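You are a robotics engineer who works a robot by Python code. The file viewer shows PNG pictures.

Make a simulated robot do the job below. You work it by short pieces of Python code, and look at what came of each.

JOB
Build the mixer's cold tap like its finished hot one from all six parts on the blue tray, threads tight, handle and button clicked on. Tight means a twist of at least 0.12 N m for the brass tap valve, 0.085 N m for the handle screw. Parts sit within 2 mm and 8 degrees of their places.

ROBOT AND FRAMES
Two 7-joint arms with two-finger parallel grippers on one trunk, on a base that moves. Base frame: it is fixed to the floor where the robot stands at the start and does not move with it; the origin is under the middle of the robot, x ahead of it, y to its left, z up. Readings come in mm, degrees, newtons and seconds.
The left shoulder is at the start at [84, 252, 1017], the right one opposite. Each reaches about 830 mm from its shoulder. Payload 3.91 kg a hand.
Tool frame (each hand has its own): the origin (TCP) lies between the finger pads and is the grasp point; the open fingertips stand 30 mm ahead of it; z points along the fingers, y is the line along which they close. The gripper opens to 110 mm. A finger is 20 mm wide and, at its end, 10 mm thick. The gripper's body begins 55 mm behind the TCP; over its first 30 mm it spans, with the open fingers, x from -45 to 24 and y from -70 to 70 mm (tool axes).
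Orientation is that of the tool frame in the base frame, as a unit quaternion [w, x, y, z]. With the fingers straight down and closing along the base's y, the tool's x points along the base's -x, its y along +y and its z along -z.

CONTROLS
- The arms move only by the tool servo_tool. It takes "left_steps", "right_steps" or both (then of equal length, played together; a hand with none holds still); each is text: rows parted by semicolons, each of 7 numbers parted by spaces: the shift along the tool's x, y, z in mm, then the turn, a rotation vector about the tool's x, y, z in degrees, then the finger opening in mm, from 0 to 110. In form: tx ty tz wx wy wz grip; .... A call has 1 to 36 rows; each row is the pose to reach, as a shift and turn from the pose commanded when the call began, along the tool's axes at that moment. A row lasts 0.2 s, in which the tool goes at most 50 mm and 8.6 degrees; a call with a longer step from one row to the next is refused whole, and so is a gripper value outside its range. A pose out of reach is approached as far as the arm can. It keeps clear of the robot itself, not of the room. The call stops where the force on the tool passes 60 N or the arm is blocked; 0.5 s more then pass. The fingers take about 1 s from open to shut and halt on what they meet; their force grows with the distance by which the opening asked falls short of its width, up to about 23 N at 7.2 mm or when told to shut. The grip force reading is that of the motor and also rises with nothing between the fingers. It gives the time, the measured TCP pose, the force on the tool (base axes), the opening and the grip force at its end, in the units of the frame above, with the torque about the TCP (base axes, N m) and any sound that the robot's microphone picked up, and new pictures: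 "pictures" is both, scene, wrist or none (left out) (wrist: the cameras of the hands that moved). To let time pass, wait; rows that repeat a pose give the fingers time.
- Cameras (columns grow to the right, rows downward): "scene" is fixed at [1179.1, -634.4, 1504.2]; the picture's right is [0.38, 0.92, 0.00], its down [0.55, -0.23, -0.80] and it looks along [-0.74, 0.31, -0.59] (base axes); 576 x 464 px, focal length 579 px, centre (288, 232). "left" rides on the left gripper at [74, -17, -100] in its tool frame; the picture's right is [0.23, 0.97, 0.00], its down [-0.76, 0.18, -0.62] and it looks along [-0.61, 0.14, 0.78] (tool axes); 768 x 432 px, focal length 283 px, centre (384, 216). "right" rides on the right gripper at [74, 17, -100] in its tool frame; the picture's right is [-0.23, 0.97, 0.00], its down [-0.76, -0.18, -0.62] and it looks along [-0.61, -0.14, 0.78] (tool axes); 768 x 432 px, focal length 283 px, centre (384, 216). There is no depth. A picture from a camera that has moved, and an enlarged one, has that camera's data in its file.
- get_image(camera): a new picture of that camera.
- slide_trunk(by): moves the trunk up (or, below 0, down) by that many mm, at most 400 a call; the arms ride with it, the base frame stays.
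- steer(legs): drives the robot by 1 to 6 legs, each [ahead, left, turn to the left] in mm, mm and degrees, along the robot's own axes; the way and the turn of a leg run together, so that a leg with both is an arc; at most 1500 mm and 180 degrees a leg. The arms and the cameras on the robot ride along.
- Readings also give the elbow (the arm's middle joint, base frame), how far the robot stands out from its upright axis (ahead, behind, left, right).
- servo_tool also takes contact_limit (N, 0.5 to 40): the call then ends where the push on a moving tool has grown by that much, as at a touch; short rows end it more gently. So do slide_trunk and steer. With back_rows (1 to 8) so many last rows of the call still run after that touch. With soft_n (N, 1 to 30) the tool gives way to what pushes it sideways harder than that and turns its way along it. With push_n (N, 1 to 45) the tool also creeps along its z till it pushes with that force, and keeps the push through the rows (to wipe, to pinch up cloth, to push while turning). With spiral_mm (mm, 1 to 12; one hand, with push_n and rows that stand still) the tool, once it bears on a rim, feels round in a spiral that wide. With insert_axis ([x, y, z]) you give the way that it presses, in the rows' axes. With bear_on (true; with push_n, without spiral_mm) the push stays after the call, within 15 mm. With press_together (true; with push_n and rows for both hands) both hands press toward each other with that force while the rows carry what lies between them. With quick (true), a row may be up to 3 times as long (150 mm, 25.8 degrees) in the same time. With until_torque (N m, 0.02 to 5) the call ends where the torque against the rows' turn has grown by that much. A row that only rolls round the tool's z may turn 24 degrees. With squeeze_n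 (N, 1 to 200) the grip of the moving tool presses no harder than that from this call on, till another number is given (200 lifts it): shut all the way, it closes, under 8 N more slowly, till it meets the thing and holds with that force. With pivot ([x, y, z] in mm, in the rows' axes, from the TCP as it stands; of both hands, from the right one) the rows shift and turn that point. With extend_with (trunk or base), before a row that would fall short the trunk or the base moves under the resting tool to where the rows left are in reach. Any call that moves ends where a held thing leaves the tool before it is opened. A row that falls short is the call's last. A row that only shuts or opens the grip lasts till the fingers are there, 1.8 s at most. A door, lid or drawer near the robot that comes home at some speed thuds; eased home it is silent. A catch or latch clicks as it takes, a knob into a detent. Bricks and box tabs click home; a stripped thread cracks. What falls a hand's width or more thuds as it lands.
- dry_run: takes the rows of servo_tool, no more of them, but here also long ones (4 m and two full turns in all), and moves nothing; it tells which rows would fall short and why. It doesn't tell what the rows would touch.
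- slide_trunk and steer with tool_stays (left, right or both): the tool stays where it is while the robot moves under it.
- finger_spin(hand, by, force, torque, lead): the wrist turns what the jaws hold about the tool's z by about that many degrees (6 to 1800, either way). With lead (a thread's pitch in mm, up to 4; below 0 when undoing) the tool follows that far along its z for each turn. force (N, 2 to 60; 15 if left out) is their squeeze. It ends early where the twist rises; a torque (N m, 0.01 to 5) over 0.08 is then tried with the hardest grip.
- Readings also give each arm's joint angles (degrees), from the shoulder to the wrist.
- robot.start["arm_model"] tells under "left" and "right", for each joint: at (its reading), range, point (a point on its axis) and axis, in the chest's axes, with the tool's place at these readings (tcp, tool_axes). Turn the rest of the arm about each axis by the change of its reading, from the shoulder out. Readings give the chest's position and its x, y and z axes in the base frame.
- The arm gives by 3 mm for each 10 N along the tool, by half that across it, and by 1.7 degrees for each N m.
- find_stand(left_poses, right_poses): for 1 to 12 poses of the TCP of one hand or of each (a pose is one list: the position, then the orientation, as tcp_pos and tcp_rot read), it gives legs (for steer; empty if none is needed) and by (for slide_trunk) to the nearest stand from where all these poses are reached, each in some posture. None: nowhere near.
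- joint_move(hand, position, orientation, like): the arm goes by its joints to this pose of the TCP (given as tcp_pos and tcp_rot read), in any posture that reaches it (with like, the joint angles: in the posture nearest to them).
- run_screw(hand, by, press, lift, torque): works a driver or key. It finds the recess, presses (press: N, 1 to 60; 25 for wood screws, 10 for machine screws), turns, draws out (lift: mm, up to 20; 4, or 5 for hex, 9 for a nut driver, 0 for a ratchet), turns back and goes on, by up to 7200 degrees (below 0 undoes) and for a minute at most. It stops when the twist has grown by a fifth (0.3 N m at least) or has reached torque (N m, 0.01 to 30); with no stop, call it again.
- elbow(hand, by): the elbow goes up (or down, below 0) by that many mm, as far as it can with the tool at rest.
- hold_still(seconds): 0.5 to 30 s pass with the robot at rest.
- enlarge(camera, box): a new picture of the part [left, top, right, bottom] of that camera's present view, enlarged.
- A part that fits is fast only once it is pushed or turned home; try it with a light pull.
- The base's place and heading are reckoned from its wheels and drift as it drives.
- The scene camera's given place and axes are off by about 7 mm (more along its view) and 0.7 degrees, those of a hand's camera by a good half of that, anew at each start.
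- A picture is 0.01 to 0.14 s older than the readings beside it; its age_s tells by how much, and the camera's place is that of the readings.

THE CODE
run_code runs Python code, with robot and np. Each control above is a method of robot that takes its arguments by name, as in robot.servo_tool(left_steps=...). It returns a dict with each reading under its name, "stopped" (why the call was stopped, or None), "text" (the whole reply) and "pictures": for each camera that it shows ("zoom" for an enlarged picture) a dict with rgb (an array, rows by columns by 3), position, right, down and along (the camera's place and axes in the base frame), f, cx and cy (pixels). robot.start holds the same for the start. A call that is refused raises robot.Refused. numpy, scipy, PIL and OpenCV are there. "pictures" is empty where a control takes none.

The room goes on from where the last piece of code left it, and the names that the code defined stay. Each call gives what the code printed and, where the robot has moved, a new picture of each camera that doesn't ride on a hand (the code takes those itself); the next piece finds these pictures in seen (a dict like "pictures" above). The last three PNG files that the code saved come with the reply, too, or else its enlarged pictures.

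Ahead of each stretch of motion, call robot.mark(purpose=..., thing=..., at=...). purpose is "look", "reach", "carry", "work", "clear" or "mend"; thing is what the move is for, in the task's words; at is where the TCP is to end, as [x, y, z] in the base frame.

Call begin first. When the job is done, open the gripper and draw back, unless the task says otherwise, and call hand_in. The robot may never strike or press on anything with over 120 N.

Request:
begin()

```text
The code runs in /workdir/runs/start0.
time: 0.0
left_tcp_pos: [428.0, -53.9, 1197.5]
left_tcp_rot: [0.0, 0.0, 1.0, 0.0]
left_contact_force: [-0.4, 0.1, 0.2]
left_ft_torque: [0.02, -0.04, 0.02]
left_width: 110.1
left_grip_force: 0.0
left_joint angles: [166.8, -4.0, -80.4, 57.3, -55.0, 115.2, -106.8]
left_elbow: [328.3, 196.8, 1241.0]
right_tcp_pos: [342.0, -476.2, 1142.8]
right_tcp_rot: [-0.001, 0.001, 1.0, 0.0]
right_contact_force: [-0.2, 0.6, -0.2]
right_ft_torque: [0.01, 0.0, -0.01]
right_width: 110.0
right_grip_force: 0.1
right_joint angles: [47.8, 120.2, 17.8, 98.1, 126.9, -113.3, 17.4]
right_elbow: [72.7, -535.6, 1197.4]
trunk travel left (down, up): [-277.0, 237.0]
robot x, y, heading: [0.3, 0.1, 0.2]
stands out: [475.0, 319.0, 311.0, 610.0]
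chest position: [68.8, -0.8, 1028.1]
chest axes: [[0.8211, 0.0, -0.5708], [0.0, 1.0, 0.0], [0.5708, 0.0, 0.8211]]
at 0 s; pictures: scene
```

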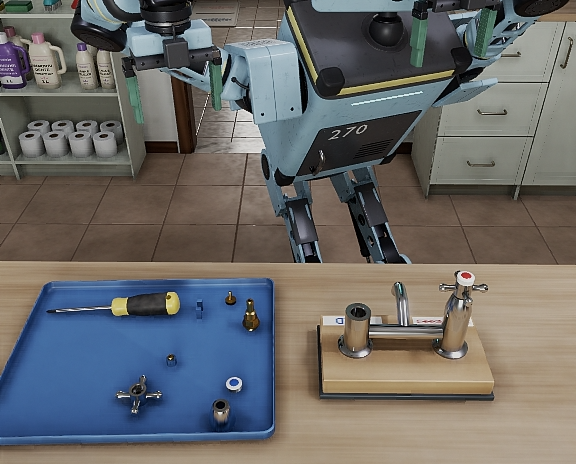

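```python
from PIL import Image
import json
def save(p,name):
    Image.fromarray(p['rgb']).save(name)
print(robot.start.keys())
print(robot.start['arm_model'])
p=robot.start['pictures']['scene']
print({k:v for k,v in p.items() if k!='rgb'})
z=robot.enlarge(camera='scene',box=[150,280,290,440]); save(z['pictures']['zoom'],'a.png'); print(z['text']); print({k:v for k,v in z['pictures']['zoom'].items() if k!='rgb'}, z['pictures']['zoom']['rgb'].shape)
z=robot.enlarge(camera='scene',box=[310,255,505,410]); save(z['pictures']['zoom'],'b.png')
z=robot.enlarge(camera='scene',box=[30,270,200,430]); save(z['pictures']['zoom'],'c.png')
```

```text
dict_keys(['stopped', 'text', 'time', 'left_tcp_pos', 'left_tcp_rot', 'left_contact_force', 'left_ft_torque', 'left_width', 'left_grip_force', 'left_joint angles', 'left_elbow', 'right_tcp_pos', 'right_tcp_rot', 'right_contact_force', 'right_ft_torque', 'right_width', 'right_grip_force', 'right_joint angles', 'right_elbow', 'trunk travel left (down, up)', 'robot x, y, heading', 'stands out', 'chest position', 'chest axes', 'pictures', 'arm_model'])
{'left': {'at': [166.78, -3.99, -80.38, 57.33, -54.99, 115.16, -106.85], 'range': [[-66.0, 170.0], [-23.0, 147.0], [-147.0, 147.0], [2.0, 144.0], [-164.0, 164.0], [-115.0, 115.0], [-172.0, 172.0]], 'point': [[20.0, 182.0, 0.0], [20.0, 252.0, 0.0], [42.8, 245.1, 97.0], [90.6, 199.3, 322.3], [96.6, 128.4, 396.5], [91.0, -52.4, 501.0], [122.4, -52.4, 455.8]], 'axis': [[0.0, -1.0, 0.0], [-0.9735, 0.0, 0.2288], [-0.2282, 0.0696, -0.9711], [0.9571, -0.1667, -0.2369], [0.0269, 0.8655, -0.5001], [0.7854, 0.2912, 0.5463], [-0.5712, 0.0008, 0.8208]], 'slides': [False, False, False, False, False, False, False], 'tcp': [199.5, -52.5, 345.0], 'tool_axes': [[-0.8208, -0.0014, -0.5712], [-0.0007, 1.0, -0.0015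], [0.5712, -0.0008, -0.8208]]}, 'right': {'at': [47.78, 120.18, 17.75, 98.14, 126.94, -113.31, 17.43], 'range': [[-66.0, 170.0], [-23.0, 147.0], [-147.0, 147.0], [2.0, 144.0], [-164.0, 164.0], [-115.0, 115.0], [-172.0, 172.0]], 'point': [[20.0, -182.0, 0.0], [20.0, -252.0, 0.0], [-17.2, -338.3, 33.7], [-90.5, -535.1, 138.9], [-51.2, -533.2, 233.8], [51.8, -475.9, 406.3], [83.2, -475.9, 361.2]], 'axis': [[0.0, -1.0, 0.0], [-0.672, 0.0, -0.7405], [-0.3723, -0.8645, 0.3378], [-0.8146, 0.4788, 0.3275], [0.4931, 0.2741, 0.8257], [0.2453, -0.9544, 0.1703], [0.5714, 0.0004, -0.8207]], 'slides': [False, False, False, False, False, False, False], 'tcp': [160.3, -475.8, 250.4], 'tool_axes': [[-0.8207, 0.0009, -0.5714], [0.0005, 1.0, 0.0009], [0.5714, 0.0004, -0.8207]]}}
{'position': array([1179.1, -634.4, 1504.2]), 'right': array([0.3823, 0.924 , 0.    ]), 'down': array([ 0.5484, -0.2269, -0.8048]), 'along': array([-0.7437,  0.3077, -0.5935]), 'f': 579.2, 'cx': 288.0, 'cy': 232.0, 'age_s': 0.025}
2.90 times; it has an f, cx and cy of its own
{'position': array([1179.1, -634.4, 1504.2]), 'right': array([0.3823, 0.924 , 0.    ]), 'down': array([ 0.5484, -0.2269, -0.8048]), 'along': array([-0.7437,  0.3077, -0.5935]), 'f': 1679.8, 'cx': 485.2, 'cy': -139.2, 'age_s': 0.025} (464, 576, 3)
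at 0 s; pictures: a.png, b.png, c.png
```

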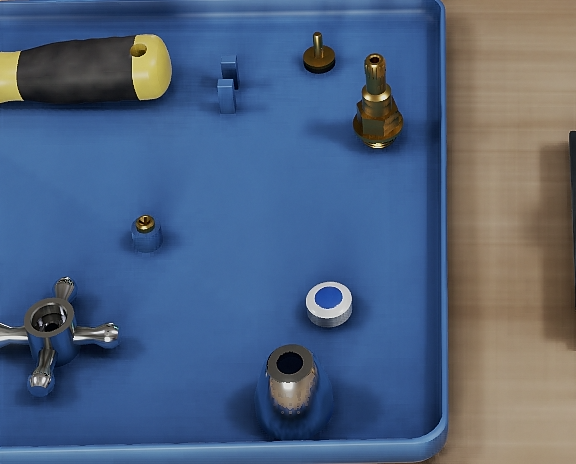

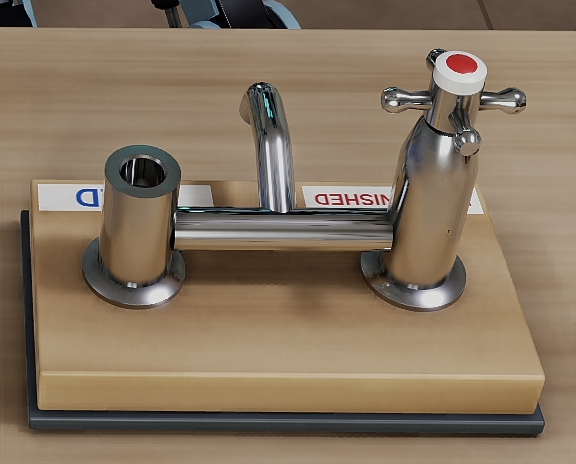

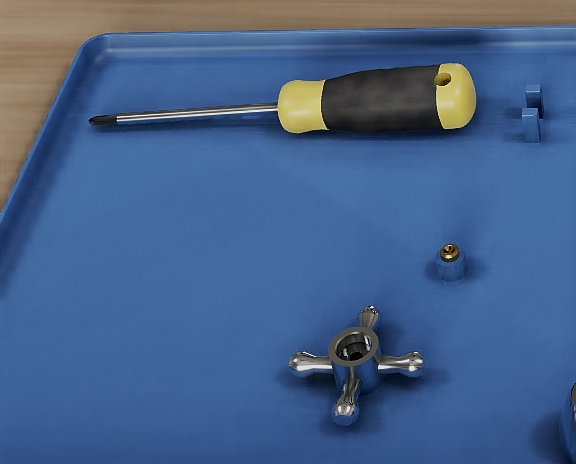

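```python
L=robot.get_image(camera='left')['pictures']['left']; R=robot.get_image(camera='right')['pictures']['right']
save(L,'a.png'); save(R,'b.png')
for p in (L,R): print({k:v for k,v in p.items() if k!='rgb'})
L0,R0=L,R
```

```text
{'position': array([ 356. ,  -69.6, 1298.1]), 'right': array([-0.2286,  0.9735, -0.0013]), 'down': array([0.762 , 0.1797, 0.6222]), 'along': array([ 0.6059,  0.1412, -0.7828]), 'f': 282.9, 'cx': 384.0, 'cy': 216.0, 'age_s': 0.04}
{'position': array([ 269.2, -457.9, 1242.1]), 'right': array([0.2278, 0.9737, 0.0012]), 'down': array([ 0.7607, -0.1786,  0.624 ]), 'along': array([ 0.6078, -0.1413, -0.7814]), 'f': 282.9, 'cx': 384.0, 'cy': 216.0, 'age_s': 0.04}
at 0 s; pictures: a.png, b.png
```

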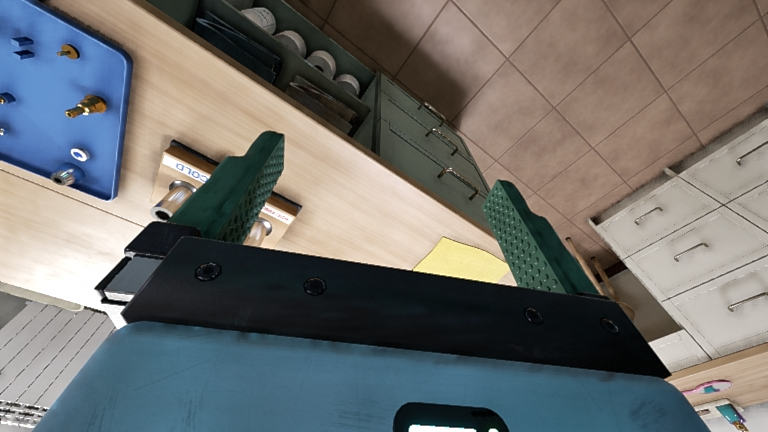

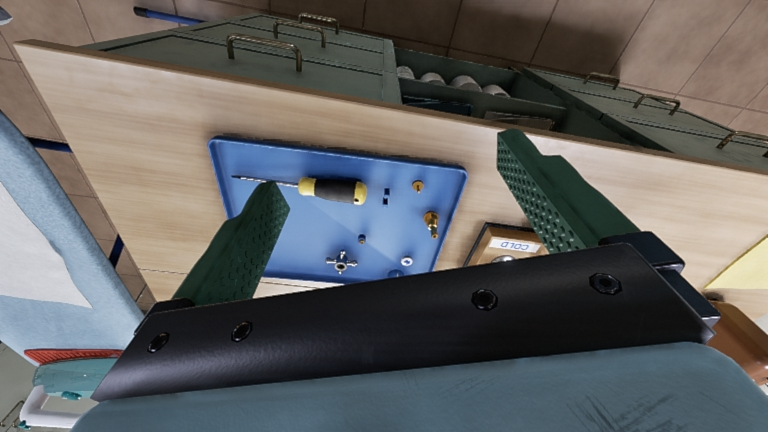

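```python
from PIL import ImageDraw
from scipy.spatial.transform import Rotation as Rot
np.set_printoptions(precision=2,suppress=True,linewidth=160)
def zoom(cam,box):
    return robot.enlarge(camera=cam,box=[int(b) for b in box])['pictures']['zoom']
def ray(p,u,v):
    d=p['along']+p['right']*(u-p['cx'])/p['f']+p['down']*(v-p['cy'])/p['f']
    return np.array(p['position'],float),d/np.linalg.norm(d)
def proj(p,X):
    d=np.array(X,float)-p['position']
    z=d@p['along']
    return np.stack([p['cx']+p['f']*(d@p['right'])/z,p['cy']+p['f']*(d@p['down'])/z],-1)
def tri(*obs):
    A=np.zeros((3,3));b=np.zeros(3)
    rs=[ray(*o) for o in obs]
    for o,d in rs:
        M=np.eye(3)-np.outer(d,d);A+=M;b+=M@o
    X=np.linalg.solve(A,b)
    return X,[float(np.linalg.norm(np.cross(X-o,d))) for o,d in rs]
def onz(p,u,v,z):
    o,d=ray(p,u,v);return o+d*(z-o[2])/d[2]
def grid(p,name,step=50):
    im=Image.fromarray(p['rgb']).copy();d=ImageDraw.Draw(im)
    W,H=im.size
    for x in range(0,W,step):
        d.line([(x,0),(x,6)],fill=(255,255,0));d.text((x+2,6),str(x),fill=(255,255,0))
    for y in range(0,H,step):
        d.line([(0,y),(6,y)],fill=(255,255,0));d.text((8,y-4),str(y),fill=(255,255,0))
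    im.save(name)
S0=robot.get_image(camera='scene')['pictures']['scene']
zs1=zoom('scene',[185,275,281,352]);grid(zs1,'a.png')
zl1=zoom('left',[0,25,160,125]);grid(zl1,'b.png')
zr1=zoom('right',[340,172,468,244]);grid(zr1,'c.png')
```

```text
at 0 s; pictures: a.png, b.png, c.png
```

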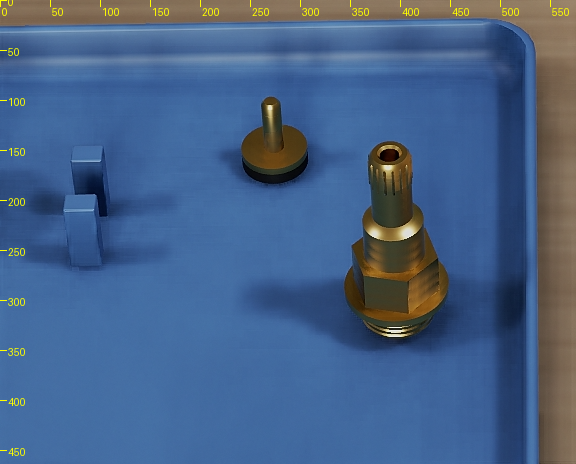

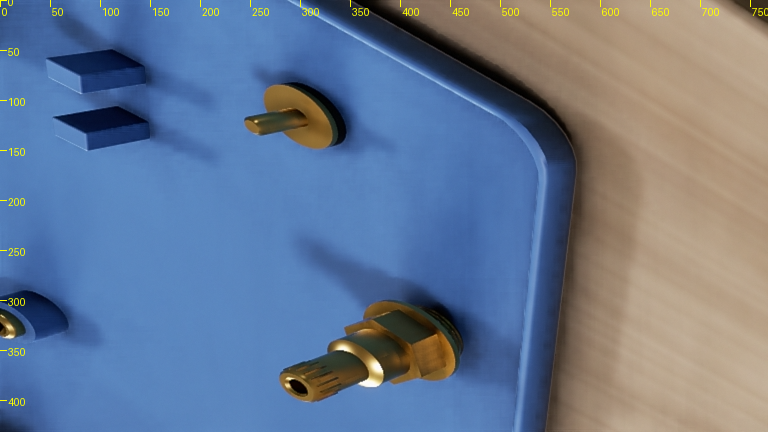

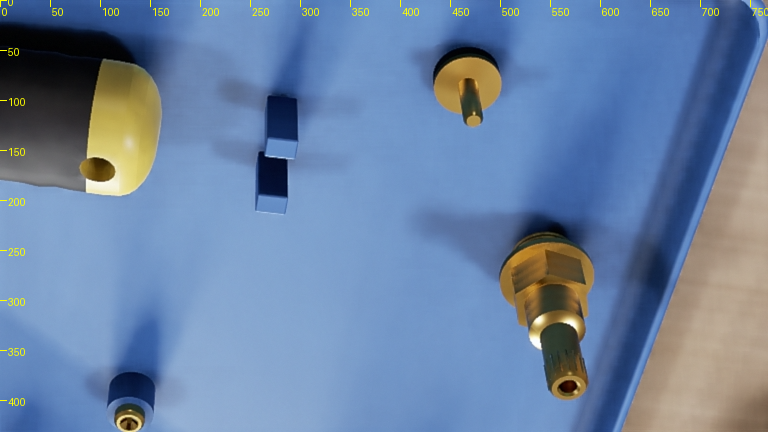

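```python
print('valve top',tri((zs1,390,154),(zl1,296,387),(zr1,568,386)))
print(tri((zs1,390,154),(zl1,296,387)),tri((zl1,296,387),(zr1,568,386)),tri((zs1,390,154),(zr1,568,386)))
print('jumper top',tri((zs1,270.5,102),(zl1,252,125),(zr1,474,121)))
print('jumper disc',tri((zs1,274,148),(zl1,299,116),(zr1,467,85)))
zs2=zoom('scene',[160,340,270,430]);grid(zs2,'a.png')
zl2=zoom('left',[0,120,144,201]);grid(zl2,'b.png')
zr2=zoom('right',[310,220,438,292]);grid(zr2,'c.png')
```

```text
valve top (array([ 578.6 , -448.64,  918.53]), [2.2196555302561767, 1.9259092084939418, 0.42844258508142213])
(array([ 578.71, -448.4 ,  918.77]), [2.060275429289805, 2.0602754292897445]) (array([ 576.93, -449.08,  920.17]), [0.18095311441375245, 0.1809531144136381]) (array([ 579.5 , -447.9 ,  917.56]), [1.0859412824192545, 1.0859412824192534])
jumper top (array([ 513.78, -460.19,  885.41]), [2.062399135007002, 1.9486716183637884, 0.18477173409535794])
jumper disc (array([ 513.78, -460.37,  869.01]), [2.18020627601877, 2.011666589448972, 0.249220340121163])
at 0 s; pictures: a.png, b.png, c.png
```

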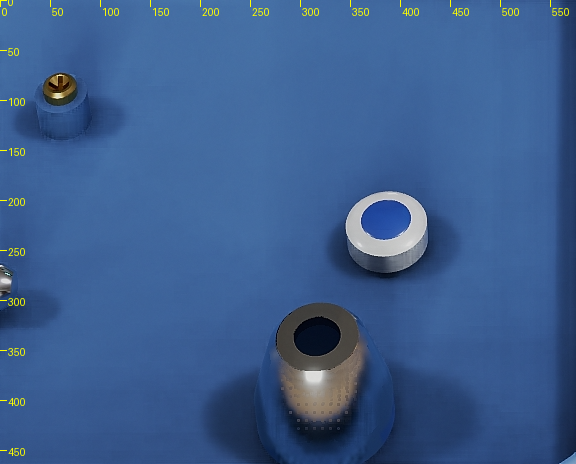

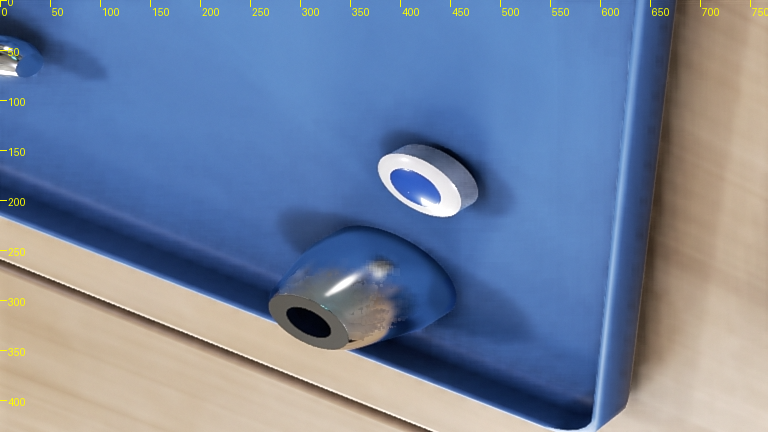

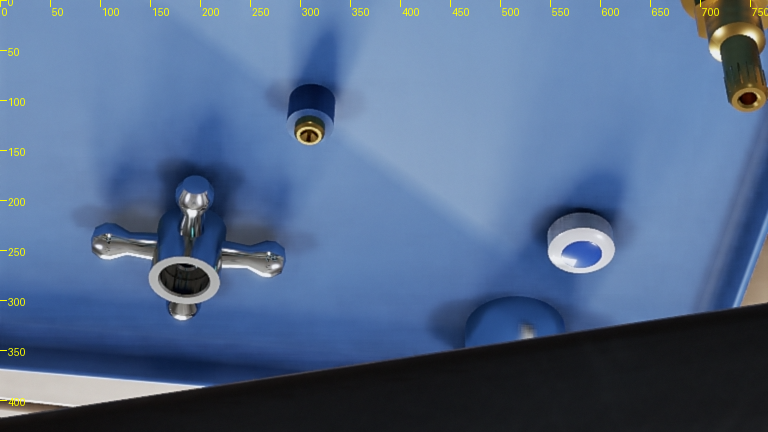

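```python
print('button top',tri((zs2,386,219),(zl2,416,187),(zr2,581,254)))
print('shroud top',tri((zs2,317,336),(zl2,308.5,321)))
print('screw top',tri((zs2,59,83),(zr2,309.5,135)))
zs3=zoom('scene',[320,290,416,367]);grid(zs3,'a.png')
zs4=zoom('scene',[400,262,520,362]);grid(zs4,'b.png')
zl3=zoom('left',[140,135,310,250]);grid(zl3,'c.png')
```

```text
button top (array([ 676.56, -508.02,  873.48]), [2.2542948213083958, 2.4391602964005226, 0.24294002092470185])
shroud top (array([ 720.21, -539.12,  893.65]), [2.356660695000349, 2.356660695000248])
screw top (array([ 602.86, -576.11,  877.19]), [0.4855726677427048, 0.4855726677426716])
at 0 s; pictures: a.png, b.png, c.png
```

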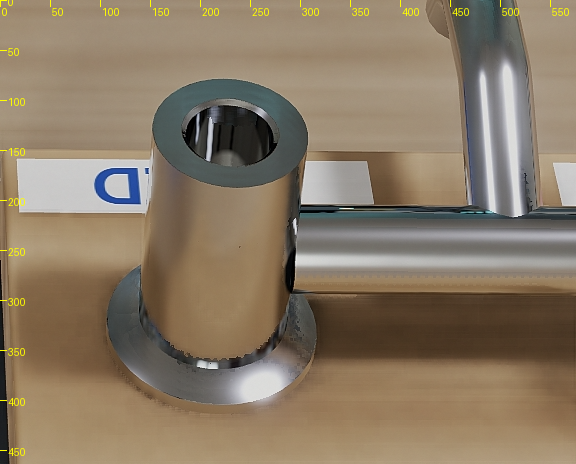

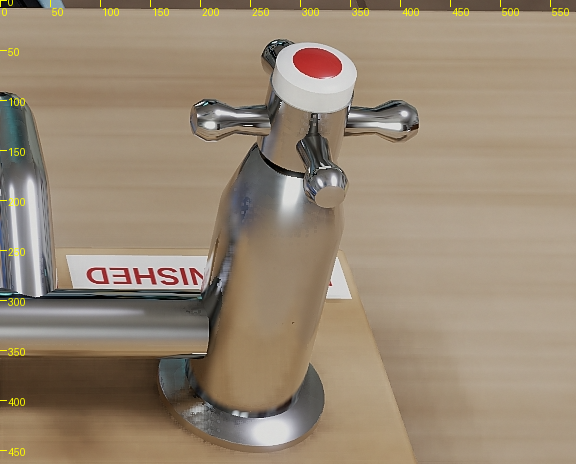

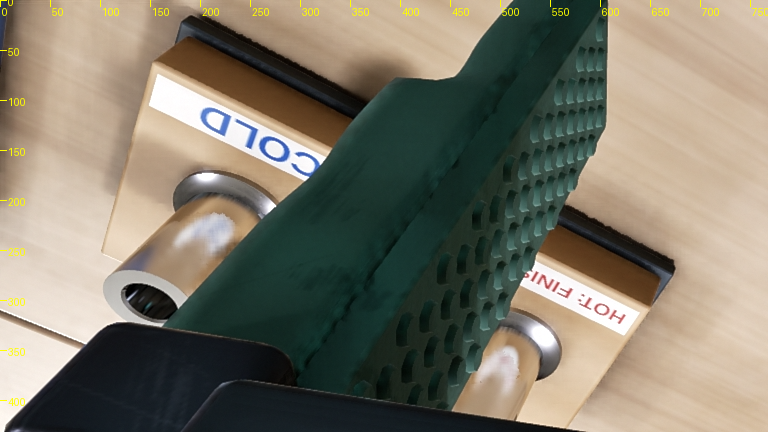

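```python
body,_=tri((zs3,230.5,133),(zl3,149,300));print('body top',body,_)
def size(p,X,npx): return npx*((np.array(X)-p['position'])@p['along'])/p['f']
print('body OD',size(zs3,body,155),'bore',size(zs3,body,97),size(zs3,body,86))
print('flange dia',size(zs3,body-[0,0,55],210))
for z in range(880,900,2): print(z,proj(zs3,[body[0],body[1],z]))
V=np.array([578.6,-448.6,918.5]);J=np.array([513.8,-460.3,869])
print('spindle',size(zs1,V,43),'neck',size(zs1,V-[0,0,20],61),'flange',size(zs1,V-[0,0,40],103),'hex',size(zs1,V-[0,0,35],88),'thread',size(zs1,V-[0,0,50],75))
print('jumper',size(zs1,J,67),size(zs1,J,19))
print('button',size(zs2,[676.6,-508,873],81),'shroud top',size(zs2,[720,-539,893],82),size(zs2,[720,-539,893],47),size(zs2,[720,-539,865],138))
print('screw',size(zs2,[602.9,-576,877],34),size(zs2,[602.9,-576,877],53))
zs5=zoom('scene',[92,355,188,432]);grid(zs5,'a.png')
zs6=zoom('scene',[38,260,198,370]);grid(zs6,'b.png')
zr3=zoom('right',[222,150,382,240]);grid(zr3,'c.png')
```

```text
body top [ 695.97 -336.    958.73] [3.199942538273625, 3.1999425382736186]
body OD 34.55800263750185 bore 21.62662100540438 19.17411759242038
flange dia 48.79293294981784
880 [193.04 370.86]
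882 [193.6  365.08]
884 [194.16 359.28]
886 [194.72 353.47]
888 [195.28 347.64]
890 [195.84 341.79]
892 [196.41 335.92]
894 [196.97 330.04]
896 [197.54 324.14]
898 [198.11 318.23]
spindle 10.533793169131611 neck 15.151629469989064 flange 25.935688663175462 hex 22.083507072567183 thread 19.013288973931058
jumper 17.839138073315304 5.058860050641654
button 21.35244219602853 shroud top 20.141923082074808 11.544760790945316 34.66531765060443
screw 9.321540327495562 14.530636392860728
at 0 s; pictures: a.png, b.png, c.png
```

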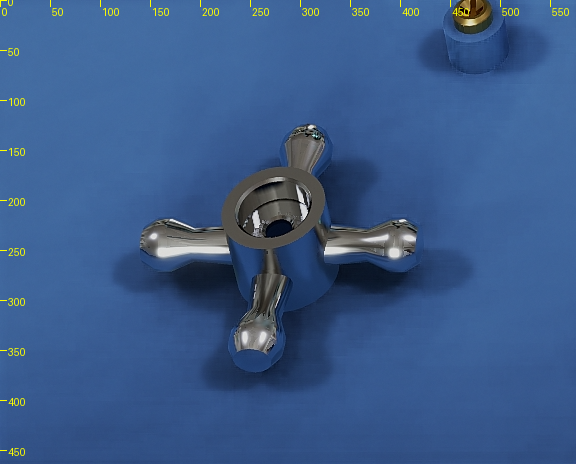

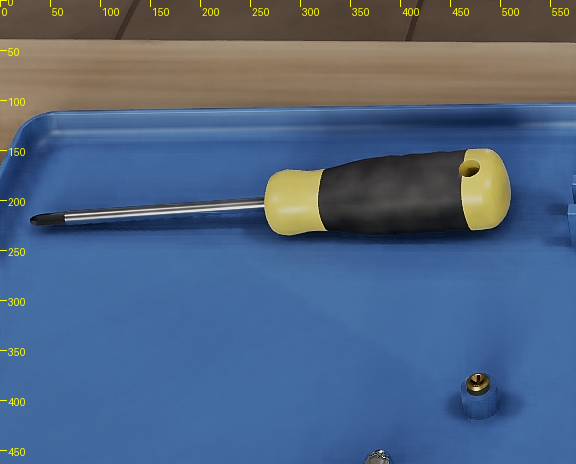

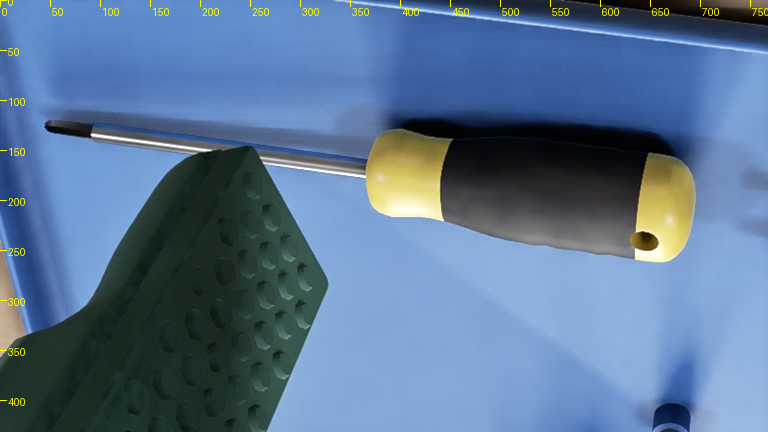

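```python
print('handle top',tri((zs5,273.5,207.5),(zr2,184,280)))
for n,a,b in [('L',(162,243),(108,241)),('R',(398,243),(268,258)),('near',(307,148),(195,194))]:
    print(n,tri((zs5,*a),(zr2,*b)))
print('sd tip',tri((zs6,30,220),(zr3,44,125)))
print('sd shank/handle',tri((zs6,265,202),(zr3,367,168)))
print('sd butt',tri((zs6,510,189),(zr3,695,210)))
print('sd hole',tri((zs6,469,168),(zr3,644,241)))
print('posts',tri((zs1,88,153),(zr1,281,148),(zl1,64,76)),tri((zs1,80,202),(zr1,271,205),(zl1,70,132)))
for uv in [(0,262),(300,263.5),(575,265)]: print('edge',onz(S0,*uv,860))
for uv in [(45,282),(273,279),(274,436),(0,443)]: print('tray',onz(S0,*uv,872))
for z in (1020,1025,1030,1035,1040): print('hot top',onz(zs4,317,63,z))
for z in (895,900,905):print('flanges',onz(zs3,211,333,z),onz(zs4,241,385,z))
print('board',[onz(S0,*uv,896) for uv in [(321,316),(471,316),(494,381),(323,380)]])
```

```text
handle top (array([ 648.74, -630.09,  883.62]), [0.36460346419428497, 0.3646034641942154])
L (array([ 638.62, -654.24,  871.2 ]), [0.12551778836502203, 0.12551778836507205])
R (array([ 658.26, -606.35,  870.99]), [0.4284815476164926, 0.4284815476164433])
near (array([ 624.43, -619.8 ,  871.39]), [0.3874211276928675, 0.38742112769309023])
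sd tip (array([ 431.28, -733.22,  868.34]), [0.41775340631110464, 0.4177534063108759])
sd shank/handle (array([ 466.12, -637.38,  874.67]), [0.3638044139953899, 0.3638044139957096])
sd butt (array([ 503.02, -538.57,  878.73]), [0.9276404366071734, 0.9276404366069947])
sd hole (array([ 500.54, -553.87,  894.41]), [0.7670266198603283, 0.767026619860319])
posts (array([ 512.38, -509.5 ,  883.49]), [2.0310397936296463, 0.43263390382489997, 1.7146749245075175]) (array([ 529.1 , -516.16,  883.4 ]), [1.990128037661552, 0.3064372728412971, 1.82130477403884])
edge [ 260.86 -800.22  860.  ]
edge [ 465.47 -316.48  860.  ]
edge [652.11 123.93 860.  ]
tray [ 362.12 -729.33  872.  ]
tray [ 498.64 -379.76  872.  ]
tray [ 775.55 -486.29  872.  ]
tray [ 655.75 -801.53  872.  ]
hot top [ 746.17 -208.73 1020.  ]
hot top [ 750.64 -213.13 1025.  ]
hot top [ 755.11 -217.52 1030.  ]
hot top [ 759.58 -221.92 1035.  ]
hot top [ 764.06 -226.31 1040.  ]
flanges [ 698.8  -333.88  895.  ] [ 748.95 -210.93  895.  ]
flanges [ 702.74 -336.35  900.  ] [ 752.48 -214.4   900.  ]
flanges [ 706.69 -338.82  905.  ] [ 756.01 -217.88  905.  ]
board [array([ 628.99, -354.  ,  896.  ]), array([ 713.77, -149.07,  896.  ]), array([ 824.56, -195.3 ,  896.  ]), array([ 737.33, -401.85,  896.  ])]
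at 0 s; pictures: none, as the robot has not moved
```

```python
ang=np.radians(-22.7)
N=np.array([np.cos(ang),np.sin(ang),0]);T=np.array([-np.sin(ang),np.cos(ang),0]);Z=np.array([0,0,1.])
def q2R(q): return Rot.from_quat([q[1],q[2],q[3],q[0]]).as_matrix()
def R2q(R):
    q=Rot.from_matrix(R).as_quat();return [float(q[3]),float(q[0]),float(q[1]),float(q[2])]
def Rdown(yaw):
    return Rot.from_euler('z',yaw,degrees=True).as_matrix()@np.diag([-1.,1,-1])
def pose(p,R): return [float(x) for x in p]+R2q(R)
def nt(p): return np.array([np.dot(p[:2],N[:2]),np.dot(p[:2],T[:2])])
P=dict(jumper=[513.8,-460.3,885],valve=[578.6,-448.6,918.5],button=[676.6,-508,873.5],shroud=[720.2,-539.1,893.7],screw=[602.9,-576.1,877],handle=[648.7,-630.1,883.6],body=[696,-336,958.7])
for k,v in P.items(): print(k,nt(np.array(v)))
R=Rdown(-22.7)
lp=[pose([v[0],v[1],905],R) for k,v in P.items() if k!='body']+[pose([720,-539,980],R),pose([696,-336,990],R),pose([696,-336,1100],R)]
rp=[pose([475,-615,895],Rdown(-22.7+90)),pose([475,-615,1050],Rdown(-22.7+90))]
for a in [dict(left_poses=lp),dict(left_poses=lp+[pose([696,-336,1220],R)]),dict(left_poses=lp+[pose([696,-336,1220],R)],right_poses=rp),dict(right_poses=lp),dict(right_poses=lp+[pose([696,-336,1220],R)])]:
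    r=robot.find_stand(**a);print(r['text'])
for n in (900,950,1000,1050,1100,1200):
    r=robot.find_stand(left_poses=[pose(N*n+T*(-216)+Z*905,R)]);print(n,r['text'])
```

```text
jumper [ 651.63 -226.37]
valve [ 706.9  -190.57]
button [ 820.23 -207.55]
shroud [ 872.45 -219.41]
screw [ 778.52 -298.81]
handle [ 841.61 -330.95]
body [771.75 -41.38]
legs: [[150.0, -225.0, 0.0], [0.0, 0.0, -60.0]]
by: 0.0
legs: [[150.0, -225.0, 0.0], [0.0, 0.0, -60.0]]
by: 0.0
legs: [[75.0, -450.0, 0.0], [0.0, 0.0, -30.0]]
by: 100.0
legs: [[225.0, -75.0, 0.0]]
by: 0.0
legs: [[225.0, -75.0, 0.0]]
by: 100.0
900 legs: [[150.0, -225.0, 0.0], [0.0, 0.0, -60.0]]
by: 0.0
950 legs: [[150.0, -300.0, 0.0], [0.0, 0.0, -60.0]]
by: 0.0
1000 legs: [[225.0, -150.0, 0.0], [0.0, 0.0, -90.0]]
by: 0.0
1050 legs: [[150.0, -300.0, 0.0], [0.0, 0.0, -90.0]]
by: 0.0
1100 legs: [[150.0, -300.0, 0.0], [0.0, 0.0, -90.0]]
by: 0.0
1200 legs: None
by: None
at 0 s; pictures: scene
```

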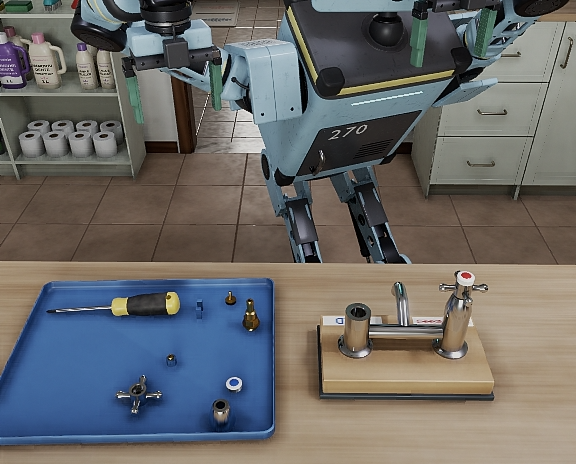

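```python
for uv in [(15,45),(150,310)]: print('bench end',onz(R0,*uv,858),nt(onz(R0,*uv,858)))
for uv in [(0,110),(70,215),(140,315)]:
    print('blue board',[onz(R0,*uv,z).round() for z in (700,850,950)])
print('iron',[onz(R0,90,350,z).round() for z in (800,900,1000)])
AM=robot.start['arm_model']
def fk_chest(hand,q):
    m=AM[hand];R=np.eye(3);t=np.zeros(3);pts=[];axs=[]
    for i in range(7):
        a=np.array(m['axis'][i]);a=a/np.linalg.norm(a);p=np.array(m['point'][i])
        pts.append(R@p+t);axs.append(R@a)
        Ri=Rot.from_rotvec(a*np.radians(q[i]-m['at'][i])).as_matrix()
        t=R@(p-Ri@p)+t;R=R@Ri
    return R@np.array(m['tcp'])+t,R@np.array(m['tool_axes']).T,np.array(pts),np.array(axs)
def fk(hand,q,chest):
    p,R,pts,axs=fk_chest(hand,q);cp,cR=chest
    return cR@p+cp,cR@R,pts@cR.T+cp,axs@cR.T
def chest_of(r): return np.array(r['chest position']),np.array(r['chest axes']).T
st=robot.start
print(fk('left',st['left_joint angles'],chest_of(st))[:2])
def ik(hand,p,R,q0,chest,it=150,w=0.02):
    q=np.array(q0,float);rg=np.array(AM[hand]['range']);mid=rg.mean(1);half=(rg[:,1]-rg[:,0])/2
    for k in range(it):
        pp,RR,pts,axs=fk(hand,q,chest)
        e=np.r_[(np.array(p)-pp)/300,Rot.from_matrix(R@RR.T).as_rotvec()]
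        Jm=np.vstack([np.cross(axs,pp-pts).T/300,axs.T])
        Jp=Jm.T@np.linalg.inv(Jm@Jm.T+1e-3*np.eye(6))
        x=(q-mid)/half
        dq=Jp@e+(np.eye(7)-Jp@Jm)@(-w*x**5*5)*(k<it-10)
        dq*=min(1,0.2/np.abs(dq).max())
        q=np.clip(q+np.degrees(dq),rg[:,0],rg[:,1])
    return q,np.linalg.norm(e[:3])*300,np.degrees(np.linalg.norm(e[3:])),pts[3]
cp,cR=chest_of(st)
Rz=lambda a:Rot.from_euler('z',a,degrees=True).as_matrix()
for dz in (0,100):
  ch=(Rz(-30)@cp+[75,-450,dz],Rz(-30)@cR)
  for yaw in (-22.7,):
    q=st['left_joint angles']
    for k,v in list(P.items())+[('sd',[696,-336,1190])]:
        q,e1,e2,el=ik('left',np.array(v)+[0,0,20],Rdown(yaw),q,ch);print(dz,yaw,k,q.round(),round(e1,1),round(e2,1),el.round())
```

```text
bench end [ 219.82 -889.43  858.  ] [ 546.03 -735.7 ]
bench end [  718.14 -1129.87   858.  ] [1098.54 -765.21]
blue board [array([  276., -1202.,   700.]), array([ 274., -996.,  850.]), array([ 273., -859.,  950.])]
blue board [array([  512., -1301.,   700.]), array([  445., -1068.,   850.]), array([ 400., -912.,  950.])]
blue board [array([  920., -1461.,   700.]), array([  740., -1183.,   850.]), array([ 620., -998.,  950.])]
iron [array([  933., -1581.,   800.]), array([  783., -1327.,   900.]), array([  633., -1073.,  1000.])]
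(array([ 429.58,  -53.17, 1197.6 ]), array([[-1., -0.,  0.],
       [-0.,  1., -0.],
       [-0., -0., -1.]]))
0 -22.7 jumper [135.  54. -85. 133. -77.  96. -93.] 0.0 0.0 [ 586. -163. 1057.]
0 -22.7 valve [ 138.   57.  -84.  121.  -75.  100. -107.] 0.0 0.0 [ 579. -146. 1066.]
0 -22.7 button [ 134.   46.  -91.   97.  -83.   95. -122.] 0.0 0.0 [ 600. -210. 1055.]
0 -22.7 shroud [ 136.   38.  -92.   81.  -82.   96. -129.] 0.0 0.0 [ 604. -255. 1069.]
0 -22.7 screw [ 135.   36.  -92.  102.  -81.   93. -107.] 0.0 0.0 [ 605. -268. 1068.]
0 -22.7 handle [ 136.   26.  -93.   82.  -81.   93. -116.] 0.0 0.0 [ 600. -326. 1073.]
0 -22.7 body [ 140.   68.  -82.  101.  -80.  110. -138.] 0.0 0.0 [ 548.  -88. 1059.]
0 -22.7 sd [ 170.   47. -105.   66.  -66.  115. -150.] 74.9 4.9 [ 543. -172. 1187.]
100 -22.7 jumper [122.  55. -92. 135. -94.  88. -93.] 0.0 0.0 [ 588. -161. 1106.]
100 -22.7 valve [ 125.   59.  -88.  125.  -89.   92. -107.] 0.0 0.0 [ 580. -140. 1120.]
100 -22.7 button [ 123.   46.  -92.   98.  -92.   86. -121.] 0.0 0.0 [ 602. -209. 1105.]
100 -22.7 shroud [ 125.   39.  -93.   83.  -89.   87. -129.] 0.0 0.0 [ 608. -252. 1117.]
100 -22.7 screw [ 124.   36.  -95.  103.  -91.   85. -106.] 0.0 0.0 [ 608. -269. 1113.]
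100 -22.7 handle [ 125.   26.  -95.   84.  -89.   85. -115.] 0.0 0.0 [ 605. -326. 1117.]
100 -22.7 body [ 125.   72.  -82.  107.  -87.   98. -138.] 0.0 0.0 [ 541.  -73. 1122.]
100 -22.7 sd [ 168.   58. -102.   85.  -68.  115. -143.] 7.7 2.3 [ 538. -118. 1249.]
at 0 s; pictures: none, as the robot has not moved
```

```python
th=np.radians(-28);Vm=np.array([[np.sin(th)/th,-(1-np.cos(th))/th],[(1-np.cos(th))/th,np.sin(th)/th]])
a,l=np.linalg.solve(Vm,[50,-438]);print(a,l)
robot.mark(purpose='reach',thing='jumper washer on the blue tray',at=[514,-460,910])
r=robot.steer(legs=[[float(a),float(l),-28]]);print(r['text'])
if not r['stopped']:
    r=robot.slide_trunk(by=100,tool_stays='both');print(r['text'])
L1=robot.get_image(camera='left')['pictures']['left']; R1=robot.get_image(camera='right')['pictures']['right']
grid(L1,'a.png');grid(R1,'b.png')
```

```text
156.02452273878086 -417.03086837288015
time: 4.3
left_tcp_pos: [412.1, -678.9, 1197.9]
left_tcp_rot: [0.0, 0.228, 0.974, -0.001]
left_contact_force: [-0.4, 0.2, -0.3]
left_ft_torque: [-0.01, -0.02, 0.03]
left_width: 110.1
left_grip_force: 0.0
left_joint angles: [166.8, -4.0, -80.4, 57.3, -55.0, 115.2, -106.9]
left_elbow: [434.2, -407.9, 1241.4]
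right_tcp_pos: [146.2, -1018.3, 1143.1]
right_tcp_rot: [0.001, 0.229, 0.973, 0.0]
right_contact_force: [0.5, -1.0, 1.1]
right_ft_torque: [0.0, 0.02, 0.03]
right_width: 110.0
right_grip_force: 0.0
right_joint angles: [47.8, 120.2, 17.8, 98.1, 127.0, -113.3, 17.4]
right_elbow: [-121.2, -949.8, 1194.8]
trunk travel left (down, up): [-277.0, 237.0]
robot x, y, heading: [48.7, -437.4, -26.5]
stands out: [475.0, 319.0, 311.0, 609.0]
chest position: [112.7, -468.8, 1027.6]
chest axes: [[0.7351, -0.3662, -0.5706], [0.4456, 0.8952, -0.0004], [0.511, -0.2539, 0.8212]]
time: 6.5
left_tcp_pos: [414.1, -678.7, 1198.0]
left_tcp_rot: [0.0, 0.228, 0.974, 0.0]
left_contact_force: [-0.3, 0.4, 0.7]
left_ft_torque: [-0.01, 0.0, -0.01]
left_width: 110.1
left_grip_force: 0.0
left_joint angles: [153.5, 1.5, -85.6, 74.2, -57.4, 103.2, -102.0]
left_elbow: [462.7, -385.4, 1304.9]
right_tcp_pos: [147.9, -1018.6, 1142.0]
right_tcp_rot: [0.0, 0.229, 0.973, 0.001]
right_contact_force: [0.1, 0.5, 0.0]
right_ft_torque: [0.01, -0.01, 0.02]
right_width: 110.0
right_grip_force: 0.1
right_joint angles: [45.5, 110.3, 8.5, 109.8, 118.2, -106.1, 22.5]
right_elbow: [-139.5, -970.9, 1235.1]
trunk travel left (down, up): [-377.0, 137.0]
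robot x, y, heading: [48.6, -437.7, -26.5]
stands out: [474.0, 300.0, 311.0, 637.0]
chest position: [98.5, -462.8, 1120.1]
chest axes: [[0.7831, -0.3899, -0.4845], [0.4457, 0.8952, 0.0], [0.4337, -0.216, 0.8748]]
at 7 s; pictures: scene, a.png, b.png
```

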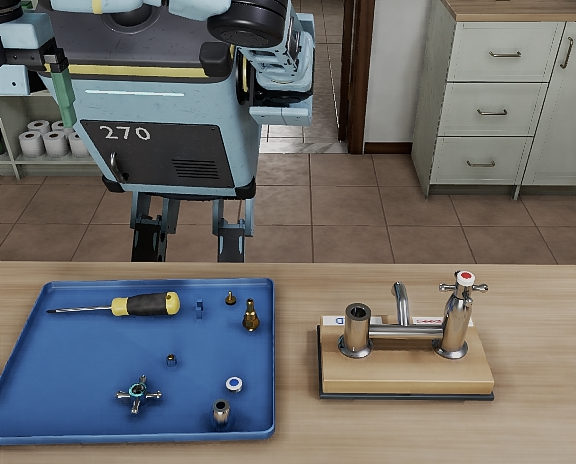

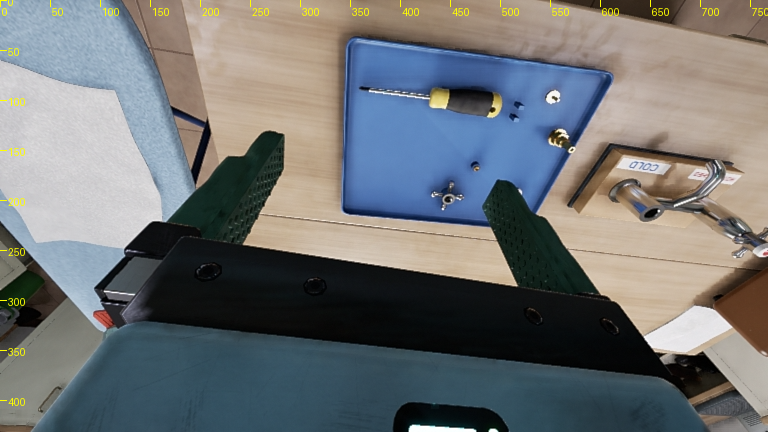

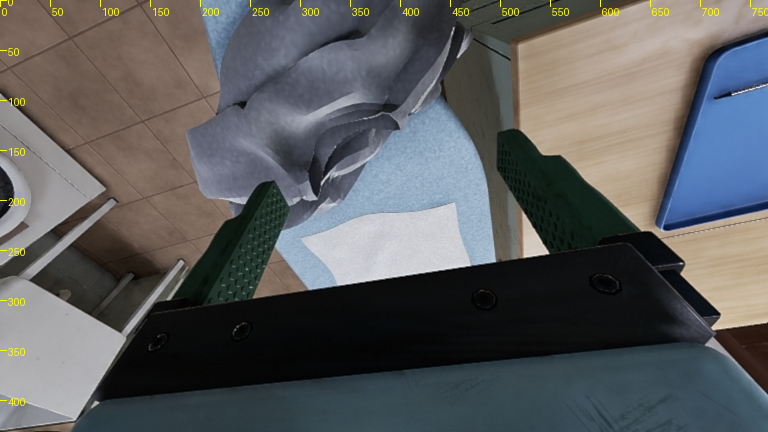

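```python
cur=r
def tool(hand,r=None):
    r=r or cur
    return np.array(r[hand+'_tcp_pos'],float),q2R(r[hand+'_tcp_rot'])
print(cur['left_tcp_pos'],cur['left_tcp_rot'],{k:v.tolist() if hasattr(v,'tolist') else v for k,v in L1.items() if k!='rgb'})
print({k:v.tolist() if hasattr(v,'tolist') else v for k,v in seen['scene'].items() if k!='rgb'})
def zc(cam,u,v,k=6):
    W,H=(576,464) if cam=='scene' else (768,432)
    w,h=round(W/k),round(H/k)
    x0=int(np.clip(round(u-w/2),0,W-w));y0=int(np.clip(round(v-h/2),0,H-h))
    p=zoom(cam,[x0,y0,x0+w,y0+h]);p['cam']=cam
    if cam!='scene': p['tool']=tool(cam)
    return p
A1=zc('left',545,122);grid(A1,'a.png')
A2=zc('left',462,185);grid(A2,'b.png')
A3=zc('left',688,212,4.5);grid(A3,'c.png')
A4=zc('left',432,100,4.5)
```

```text
[414.1, -678.7, 1198.0] [0.0, 0.228, 0.974, 0.0] {'position': [339.3, -661.6, 1297.8], 'right': [0.2277, 0.9738, -0.0009], 'down': [0.7614, -0.1775, 0.6235], 'along': [0.6069, -0.1426, -0.7819], 'f': 282.9, 'cx': 384.0, 'cy': 216.0, 'age_s': 0.049}
{'position': [1179.1, -634.4, 1504.2], 'right': [0.3823, 0.924, 0.0], 'down': [0.5484, -0.2269, -0.8048], 'along': [-0.7437, 0.3077, -0.5935], 'f': 579.2, 'cx': 288.0, 'cy': 232.0, 'age_s': 0.034}
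at 7 s; pictures: a.png, b.png, c.png
```

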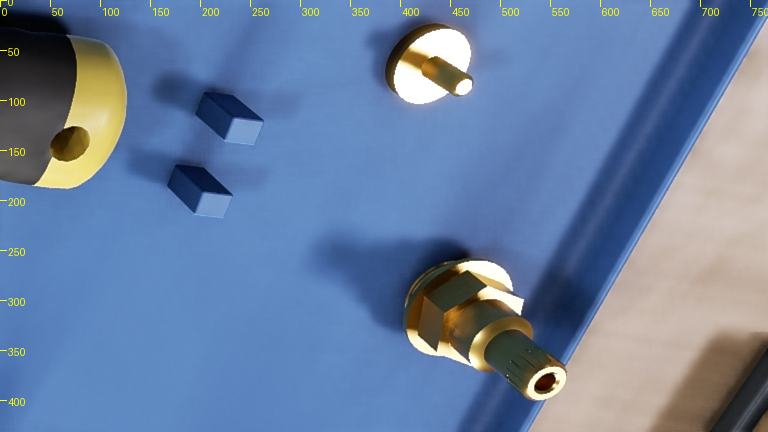

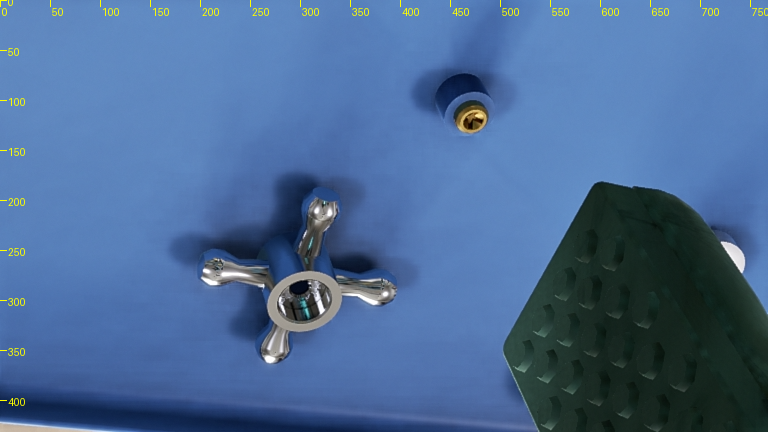

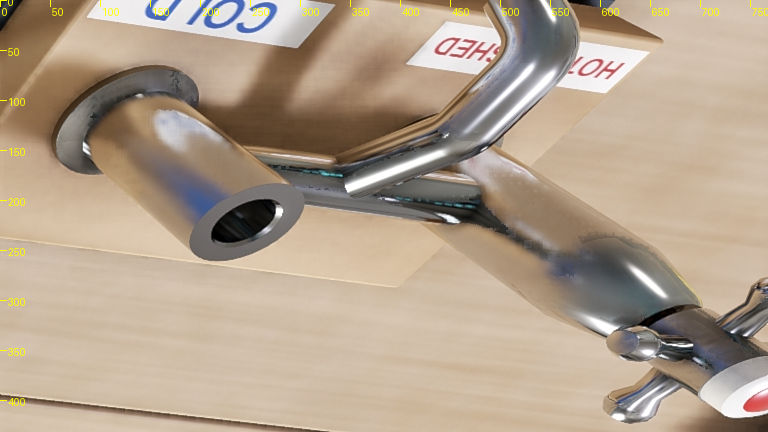

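```python
F1=zc('left',255,165,4.5);F2=zc('left',520,215,4.5)
def overlay(p,pts,name,col=(255,0,0)):
    im=Image.fromarray((255*(p['rgb']/255.)**0.7).astype(np.uint8));d=ImageDraw.Draw(im)
    for X in pts:
        u,v=proj(p,X);d.ellipse([u-2,v-2,u+2,v+2],outline=col)
    q=dict(p);q['rgb']=np.array(im);grid(q,name)
tp,tR=tool('left')
pts=[tp+tR@np.array([x,y,z]) for x in(-10,0,10) for y in(-55,55) for z in (30,20,10,0)]
overlay(F1,pts,'a.png');overlay(F2,pts,'b.png')
F3=zc('scene',60,95,5);overlay(F3,pts,'c.png')
```

```text
at 7 s; pictures: a.png, b.png, c.png
```

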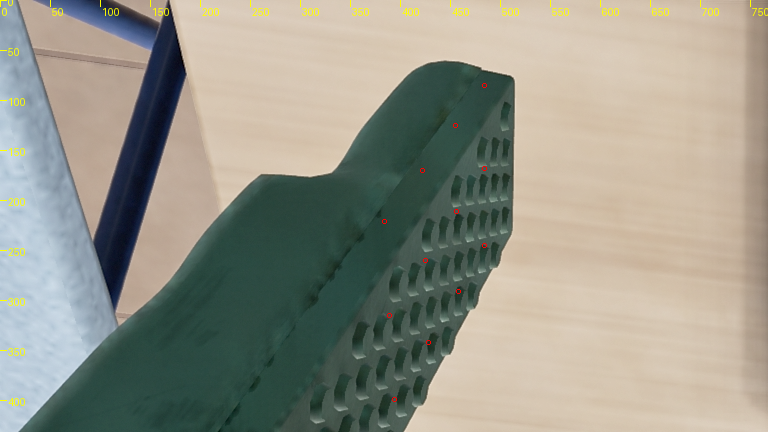

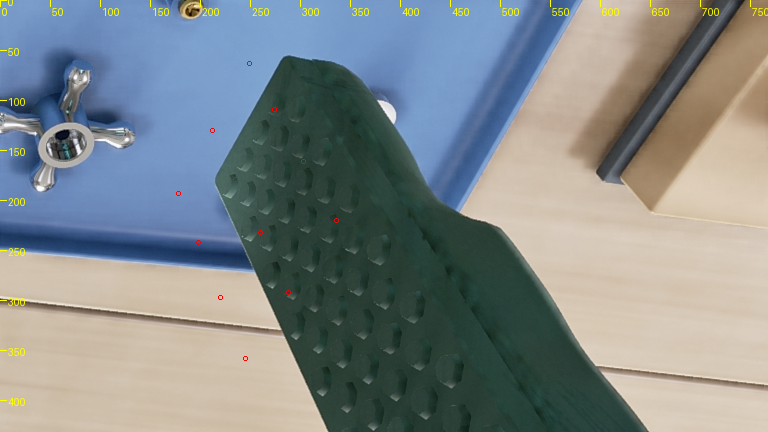

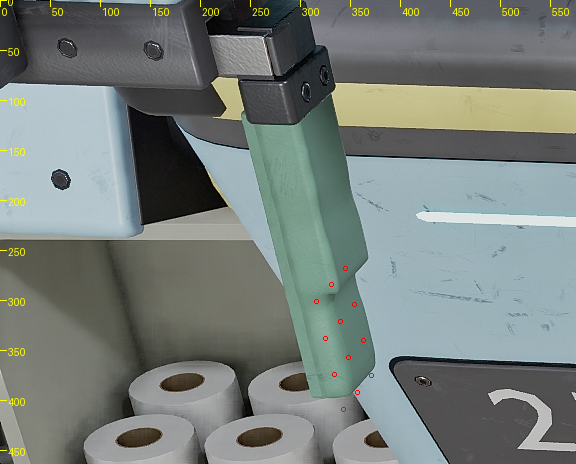

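```python
from scipy.optimize import least_squares
def camR(p): 
    M=np.array([p['right'],p['down'],p['along']]).T
    U,_,Vt=np.linalg.svd(M);return U@Vt
MOUNT={}
for h,ps in (('left',[(L0,st),(L1,cur)]),('right',[(R0,st),(R1,cur)])):
    ts=[];Rs=[]
    for p,r_ in ps:
        tp,tR=tool(h,r_);ts.append(tR.T@(p['position']-tp));Rs.append(tR.T@camR(p))
    print(h,np.array(ts),np.round(Rs[0].T,4).tolist(),np.round(Rs[1].T,4).tolist())
    MOUNT[h]=(np.mean(ts,0),Rot.from_matrix(Rs).mean().as_matrix())
for p in (S0,zs1,zs2,zs3,zs4,zs5,zs6): p['cam']='scene'
for p in (L0,zl1,zl2,zl3): p['cam']='left';p['ep']=0
for p in (R0,zr1,zr2,zr3): p['cam']='right';p['ep']=0
L1['cam']='left';R1['cam']='right'
CAL=dict(left=np.zeros(6),right=np.zeros(6),scene=np.zeros(6),ep0=np.zeros(3))
def truecam(p,C=None):
    C=C or CAL
    c=C[p['cam']]
    if '_R' not in p: p['_R']=camR(p)
    R=p['_R'];o=p['position']+R@c[:3];R=R@Rot.from_rotvec(np.radians(c[3:])).as_matrix()
    if p.get('ep',1)==0 or p['cam']=='scene':
        e=C['ep0'];Q=Rz(e[2]);o=Q@o+np.r_[e[:2],0];R=Q@R
    return o,R
def fix(p,C=None):
    o,R=truecam(p,C);q=dict(p);q.update(position=o,right=R[:,0],down=R[:,1],along=R[:,2]);return q
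def toolof(p):
    if p['cam']=='scene': return p['tool']
    t,M=MOUNT[p['cam']]
    if '_R' not in p: p['_R']=camR(p)
    R=p['_R']@M.T
    return p['position']-R@t,R
OBS=[]  # name,pic,u,v
def add(n,*obs):
    for o in obs: OBS.append((n,)+tuple(o))
add('valve',(zs1,390,154),(zl1,296,387),(zr1,568,386),(A1,546.5,382))
add('jtop',(zs1,270.5,101),(zl1,252,125),(zr1,474,121),(A1,464,86))
add('jdisc',(zs1,274,148),(zl1,299,116),(zr1,467,85),(A1,432.5,65.5))
add('button',(zs2,386,219),(zl2,416,187),(zr2,581,254))
add('shroud',(zs2,317,336),(zl2,308.5,321))
add('screw',(zs2,59,83),(zr2,309.5,135),(A2,473,120))
add('handle',(zs5,273.5,207.5),(zr2,184,280),(A2,304.5,301))
add('body',(zs3,230.5,133),(zl3,149,300),(A3,246.5,221.5))
add('post1',(zs1,88,153),(zr1,281,148),(zl1,64,76),(A1,244,131))
add('post2',(zs1,80,202),(zr1,271,205),(zl1,70,132),(A1,213.5,205))
add('sdhole',(zs6,469,168),(zr3,644,241),(A1,70,143))
TOBS=[(F1,[10,-55,30],514,76),(F1,[-10,-55,30],513,236),(F2,[10,55,30],284,55),(F2,[-10,55,30],214,181)]
F3['tool']=tool('left');TOBS.append((F3,[-10,55,30],311,398))
PT={}
def ba(verbose=True):
    global CAL,PT
    names=sorted({o[0] for o in OBS})
    X0=[PT[n] if n in PT else tri(*[(fix(o[1]),o[2],o[3]) for o in OBS if o[0]==n])[0] for n in names]
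    def un(x): return dict(left=x[:6],right=x[6:12],scene=x[12:18],ep0=x[18:21]),dict(zip(names,x[21:].reshape(-1,3)))
    def res(x,raw=False):
        C,Pp=un(x);out=[];cache={}
        def one(p,X,u,v,s0):
            if id(p) not in cache: cache[id(p)]=truecam(p,C)
            o,R=cache[id(p)];d=R.T@(X-o)
            e=np.array([d[0]-(u-p['cx'])/p['f']*d[2],d[1]-(v-p['cy'])/p['f']*d[2]])
            return e if raw else e/np.hypot(s0,1.2*d[2]/p['f'])
        for n,p,u,v in OBS: out.append(one(p,Pp[n],u,v,0.5 if p.get('ep',1)==0 else 0.25))
        for p,x_,u,v in TOBS:
            tp,tR=toolof(p);out.append(one(p,tp+tR@np.array(x_,float),u,v,0.5 if p['cam']=='scene' else 0.2))
        if raw: return out
        pr=[C['left']/[3,3,3,.3,.3,.3],C['right']/[3,3,3,.3,.3,.3],C['scene']/[5,5,8,.5,.5,.5],C['ep0']/[8,8,1]]
        return np.concatenate(out+pr)
    x0=np.r_[CAL['left'],CAL['right'],CAL['scene'],CAL['ep0'],np.ravel(X0)]
    s=least_squares(res,x0);CAL,PT=un(s.x)
    sd=np.sqrt(np.diag(np.linalg.inv(s.jac.T@s.jac)));Cs,Ps=un(sd)
    print('cost',2*s.cost,len(s.fun)-len(s.x))
    for k in CAL: print(k,CAL[k],Cs[k])
    for k in PT: print(k,PT[k],Ps[k])
    if verbose:
        for o,e in zip(OBS+[('tool',t[0]) for t in TOBS],res(s.x,True)):
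            if np.abs(e).max()>0.5: print('  res',o[0],o[1]['cam'],o[1].get('ep',1),e)
ba()
```

```text
left [[  72.    -15.7  -100.6 ]
 [  74.62  -17.88  -99.8 ]] [[0.2286, 0.9735, 0.0013], [-0.762, 0.1797, -0.6222], [-0.6059, 0.1412, 0.7829]] [[0.2282, 0.9736, 0.0009], [-0.7611, 0.1789, -0.6235], [-0.6072, 0.1416, 0.7819]]
right [[ 73.03  18.15 -99.15]
 [ 73.59  17.73 -98.63]] [[-0.2258, 0.9742, -0.0016], [-0.7598, -0.1772, -0.6255], [-0.6097, -0.1401, 0.7802]] [[-0.2281, 0.9736, 0.0016], [-0.761, -0.1772, -0.624], [-0.6073, -0.1435, 0.7814]]
cost 25.650782194213175 51
left [-4.89 -0.64  0.65 -0.1   0.1   0.23] [0.37 0.52 0.32 0.2  0.12 0.09]
right [-1.31 -0.15  2.57  0.04 -0.16  0.01] [2.09 1.74 1.63 0.22 0.22 0.21]
scene [-5.1   0.19 16.25 -0.05 -0.1   0.13] [2.48 3.42 4.35 0.22 0.16 0.21]
ep0 [-7.91 -0.48  1.04] [2.34 3.08 0.21]
body [ 691.39 -328.79  958.8 ] [1.77 1.64 1.44]
button [ 674.61 -498.63  874.6 ] [1.75 1.14 1.7 ]
handle [ 648.17 -620.02  885.6 ] [1.63 0.86 1.61]
jdisc [ 512.98 -454.42  869.36] [1.26 1.15 1.62]
jtop [ 512.98 -454.4   885.6 ] [1.23 1.14 1.55]
post1 [ 512.58 -503.17  883.68] [1.22 1.   1.55]
post2 [ 529.3  -509.42  883.8 ] [1.26 0.99 1.55]
screw [ 602.04 -567.8   878.94] [1.48 0.9  1.6 ]
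sdhole [ 501.02 -547.47  895.65] [1.16 0.88 1.53]
shroud [ 718.24 -528.31  894.96] [1.93 1.15 1.72]
valve [ 576.94 -441.85  918.46] [1.34 1.17 1.43]
at 7 s; pictures: none, as the robot has not moved
```

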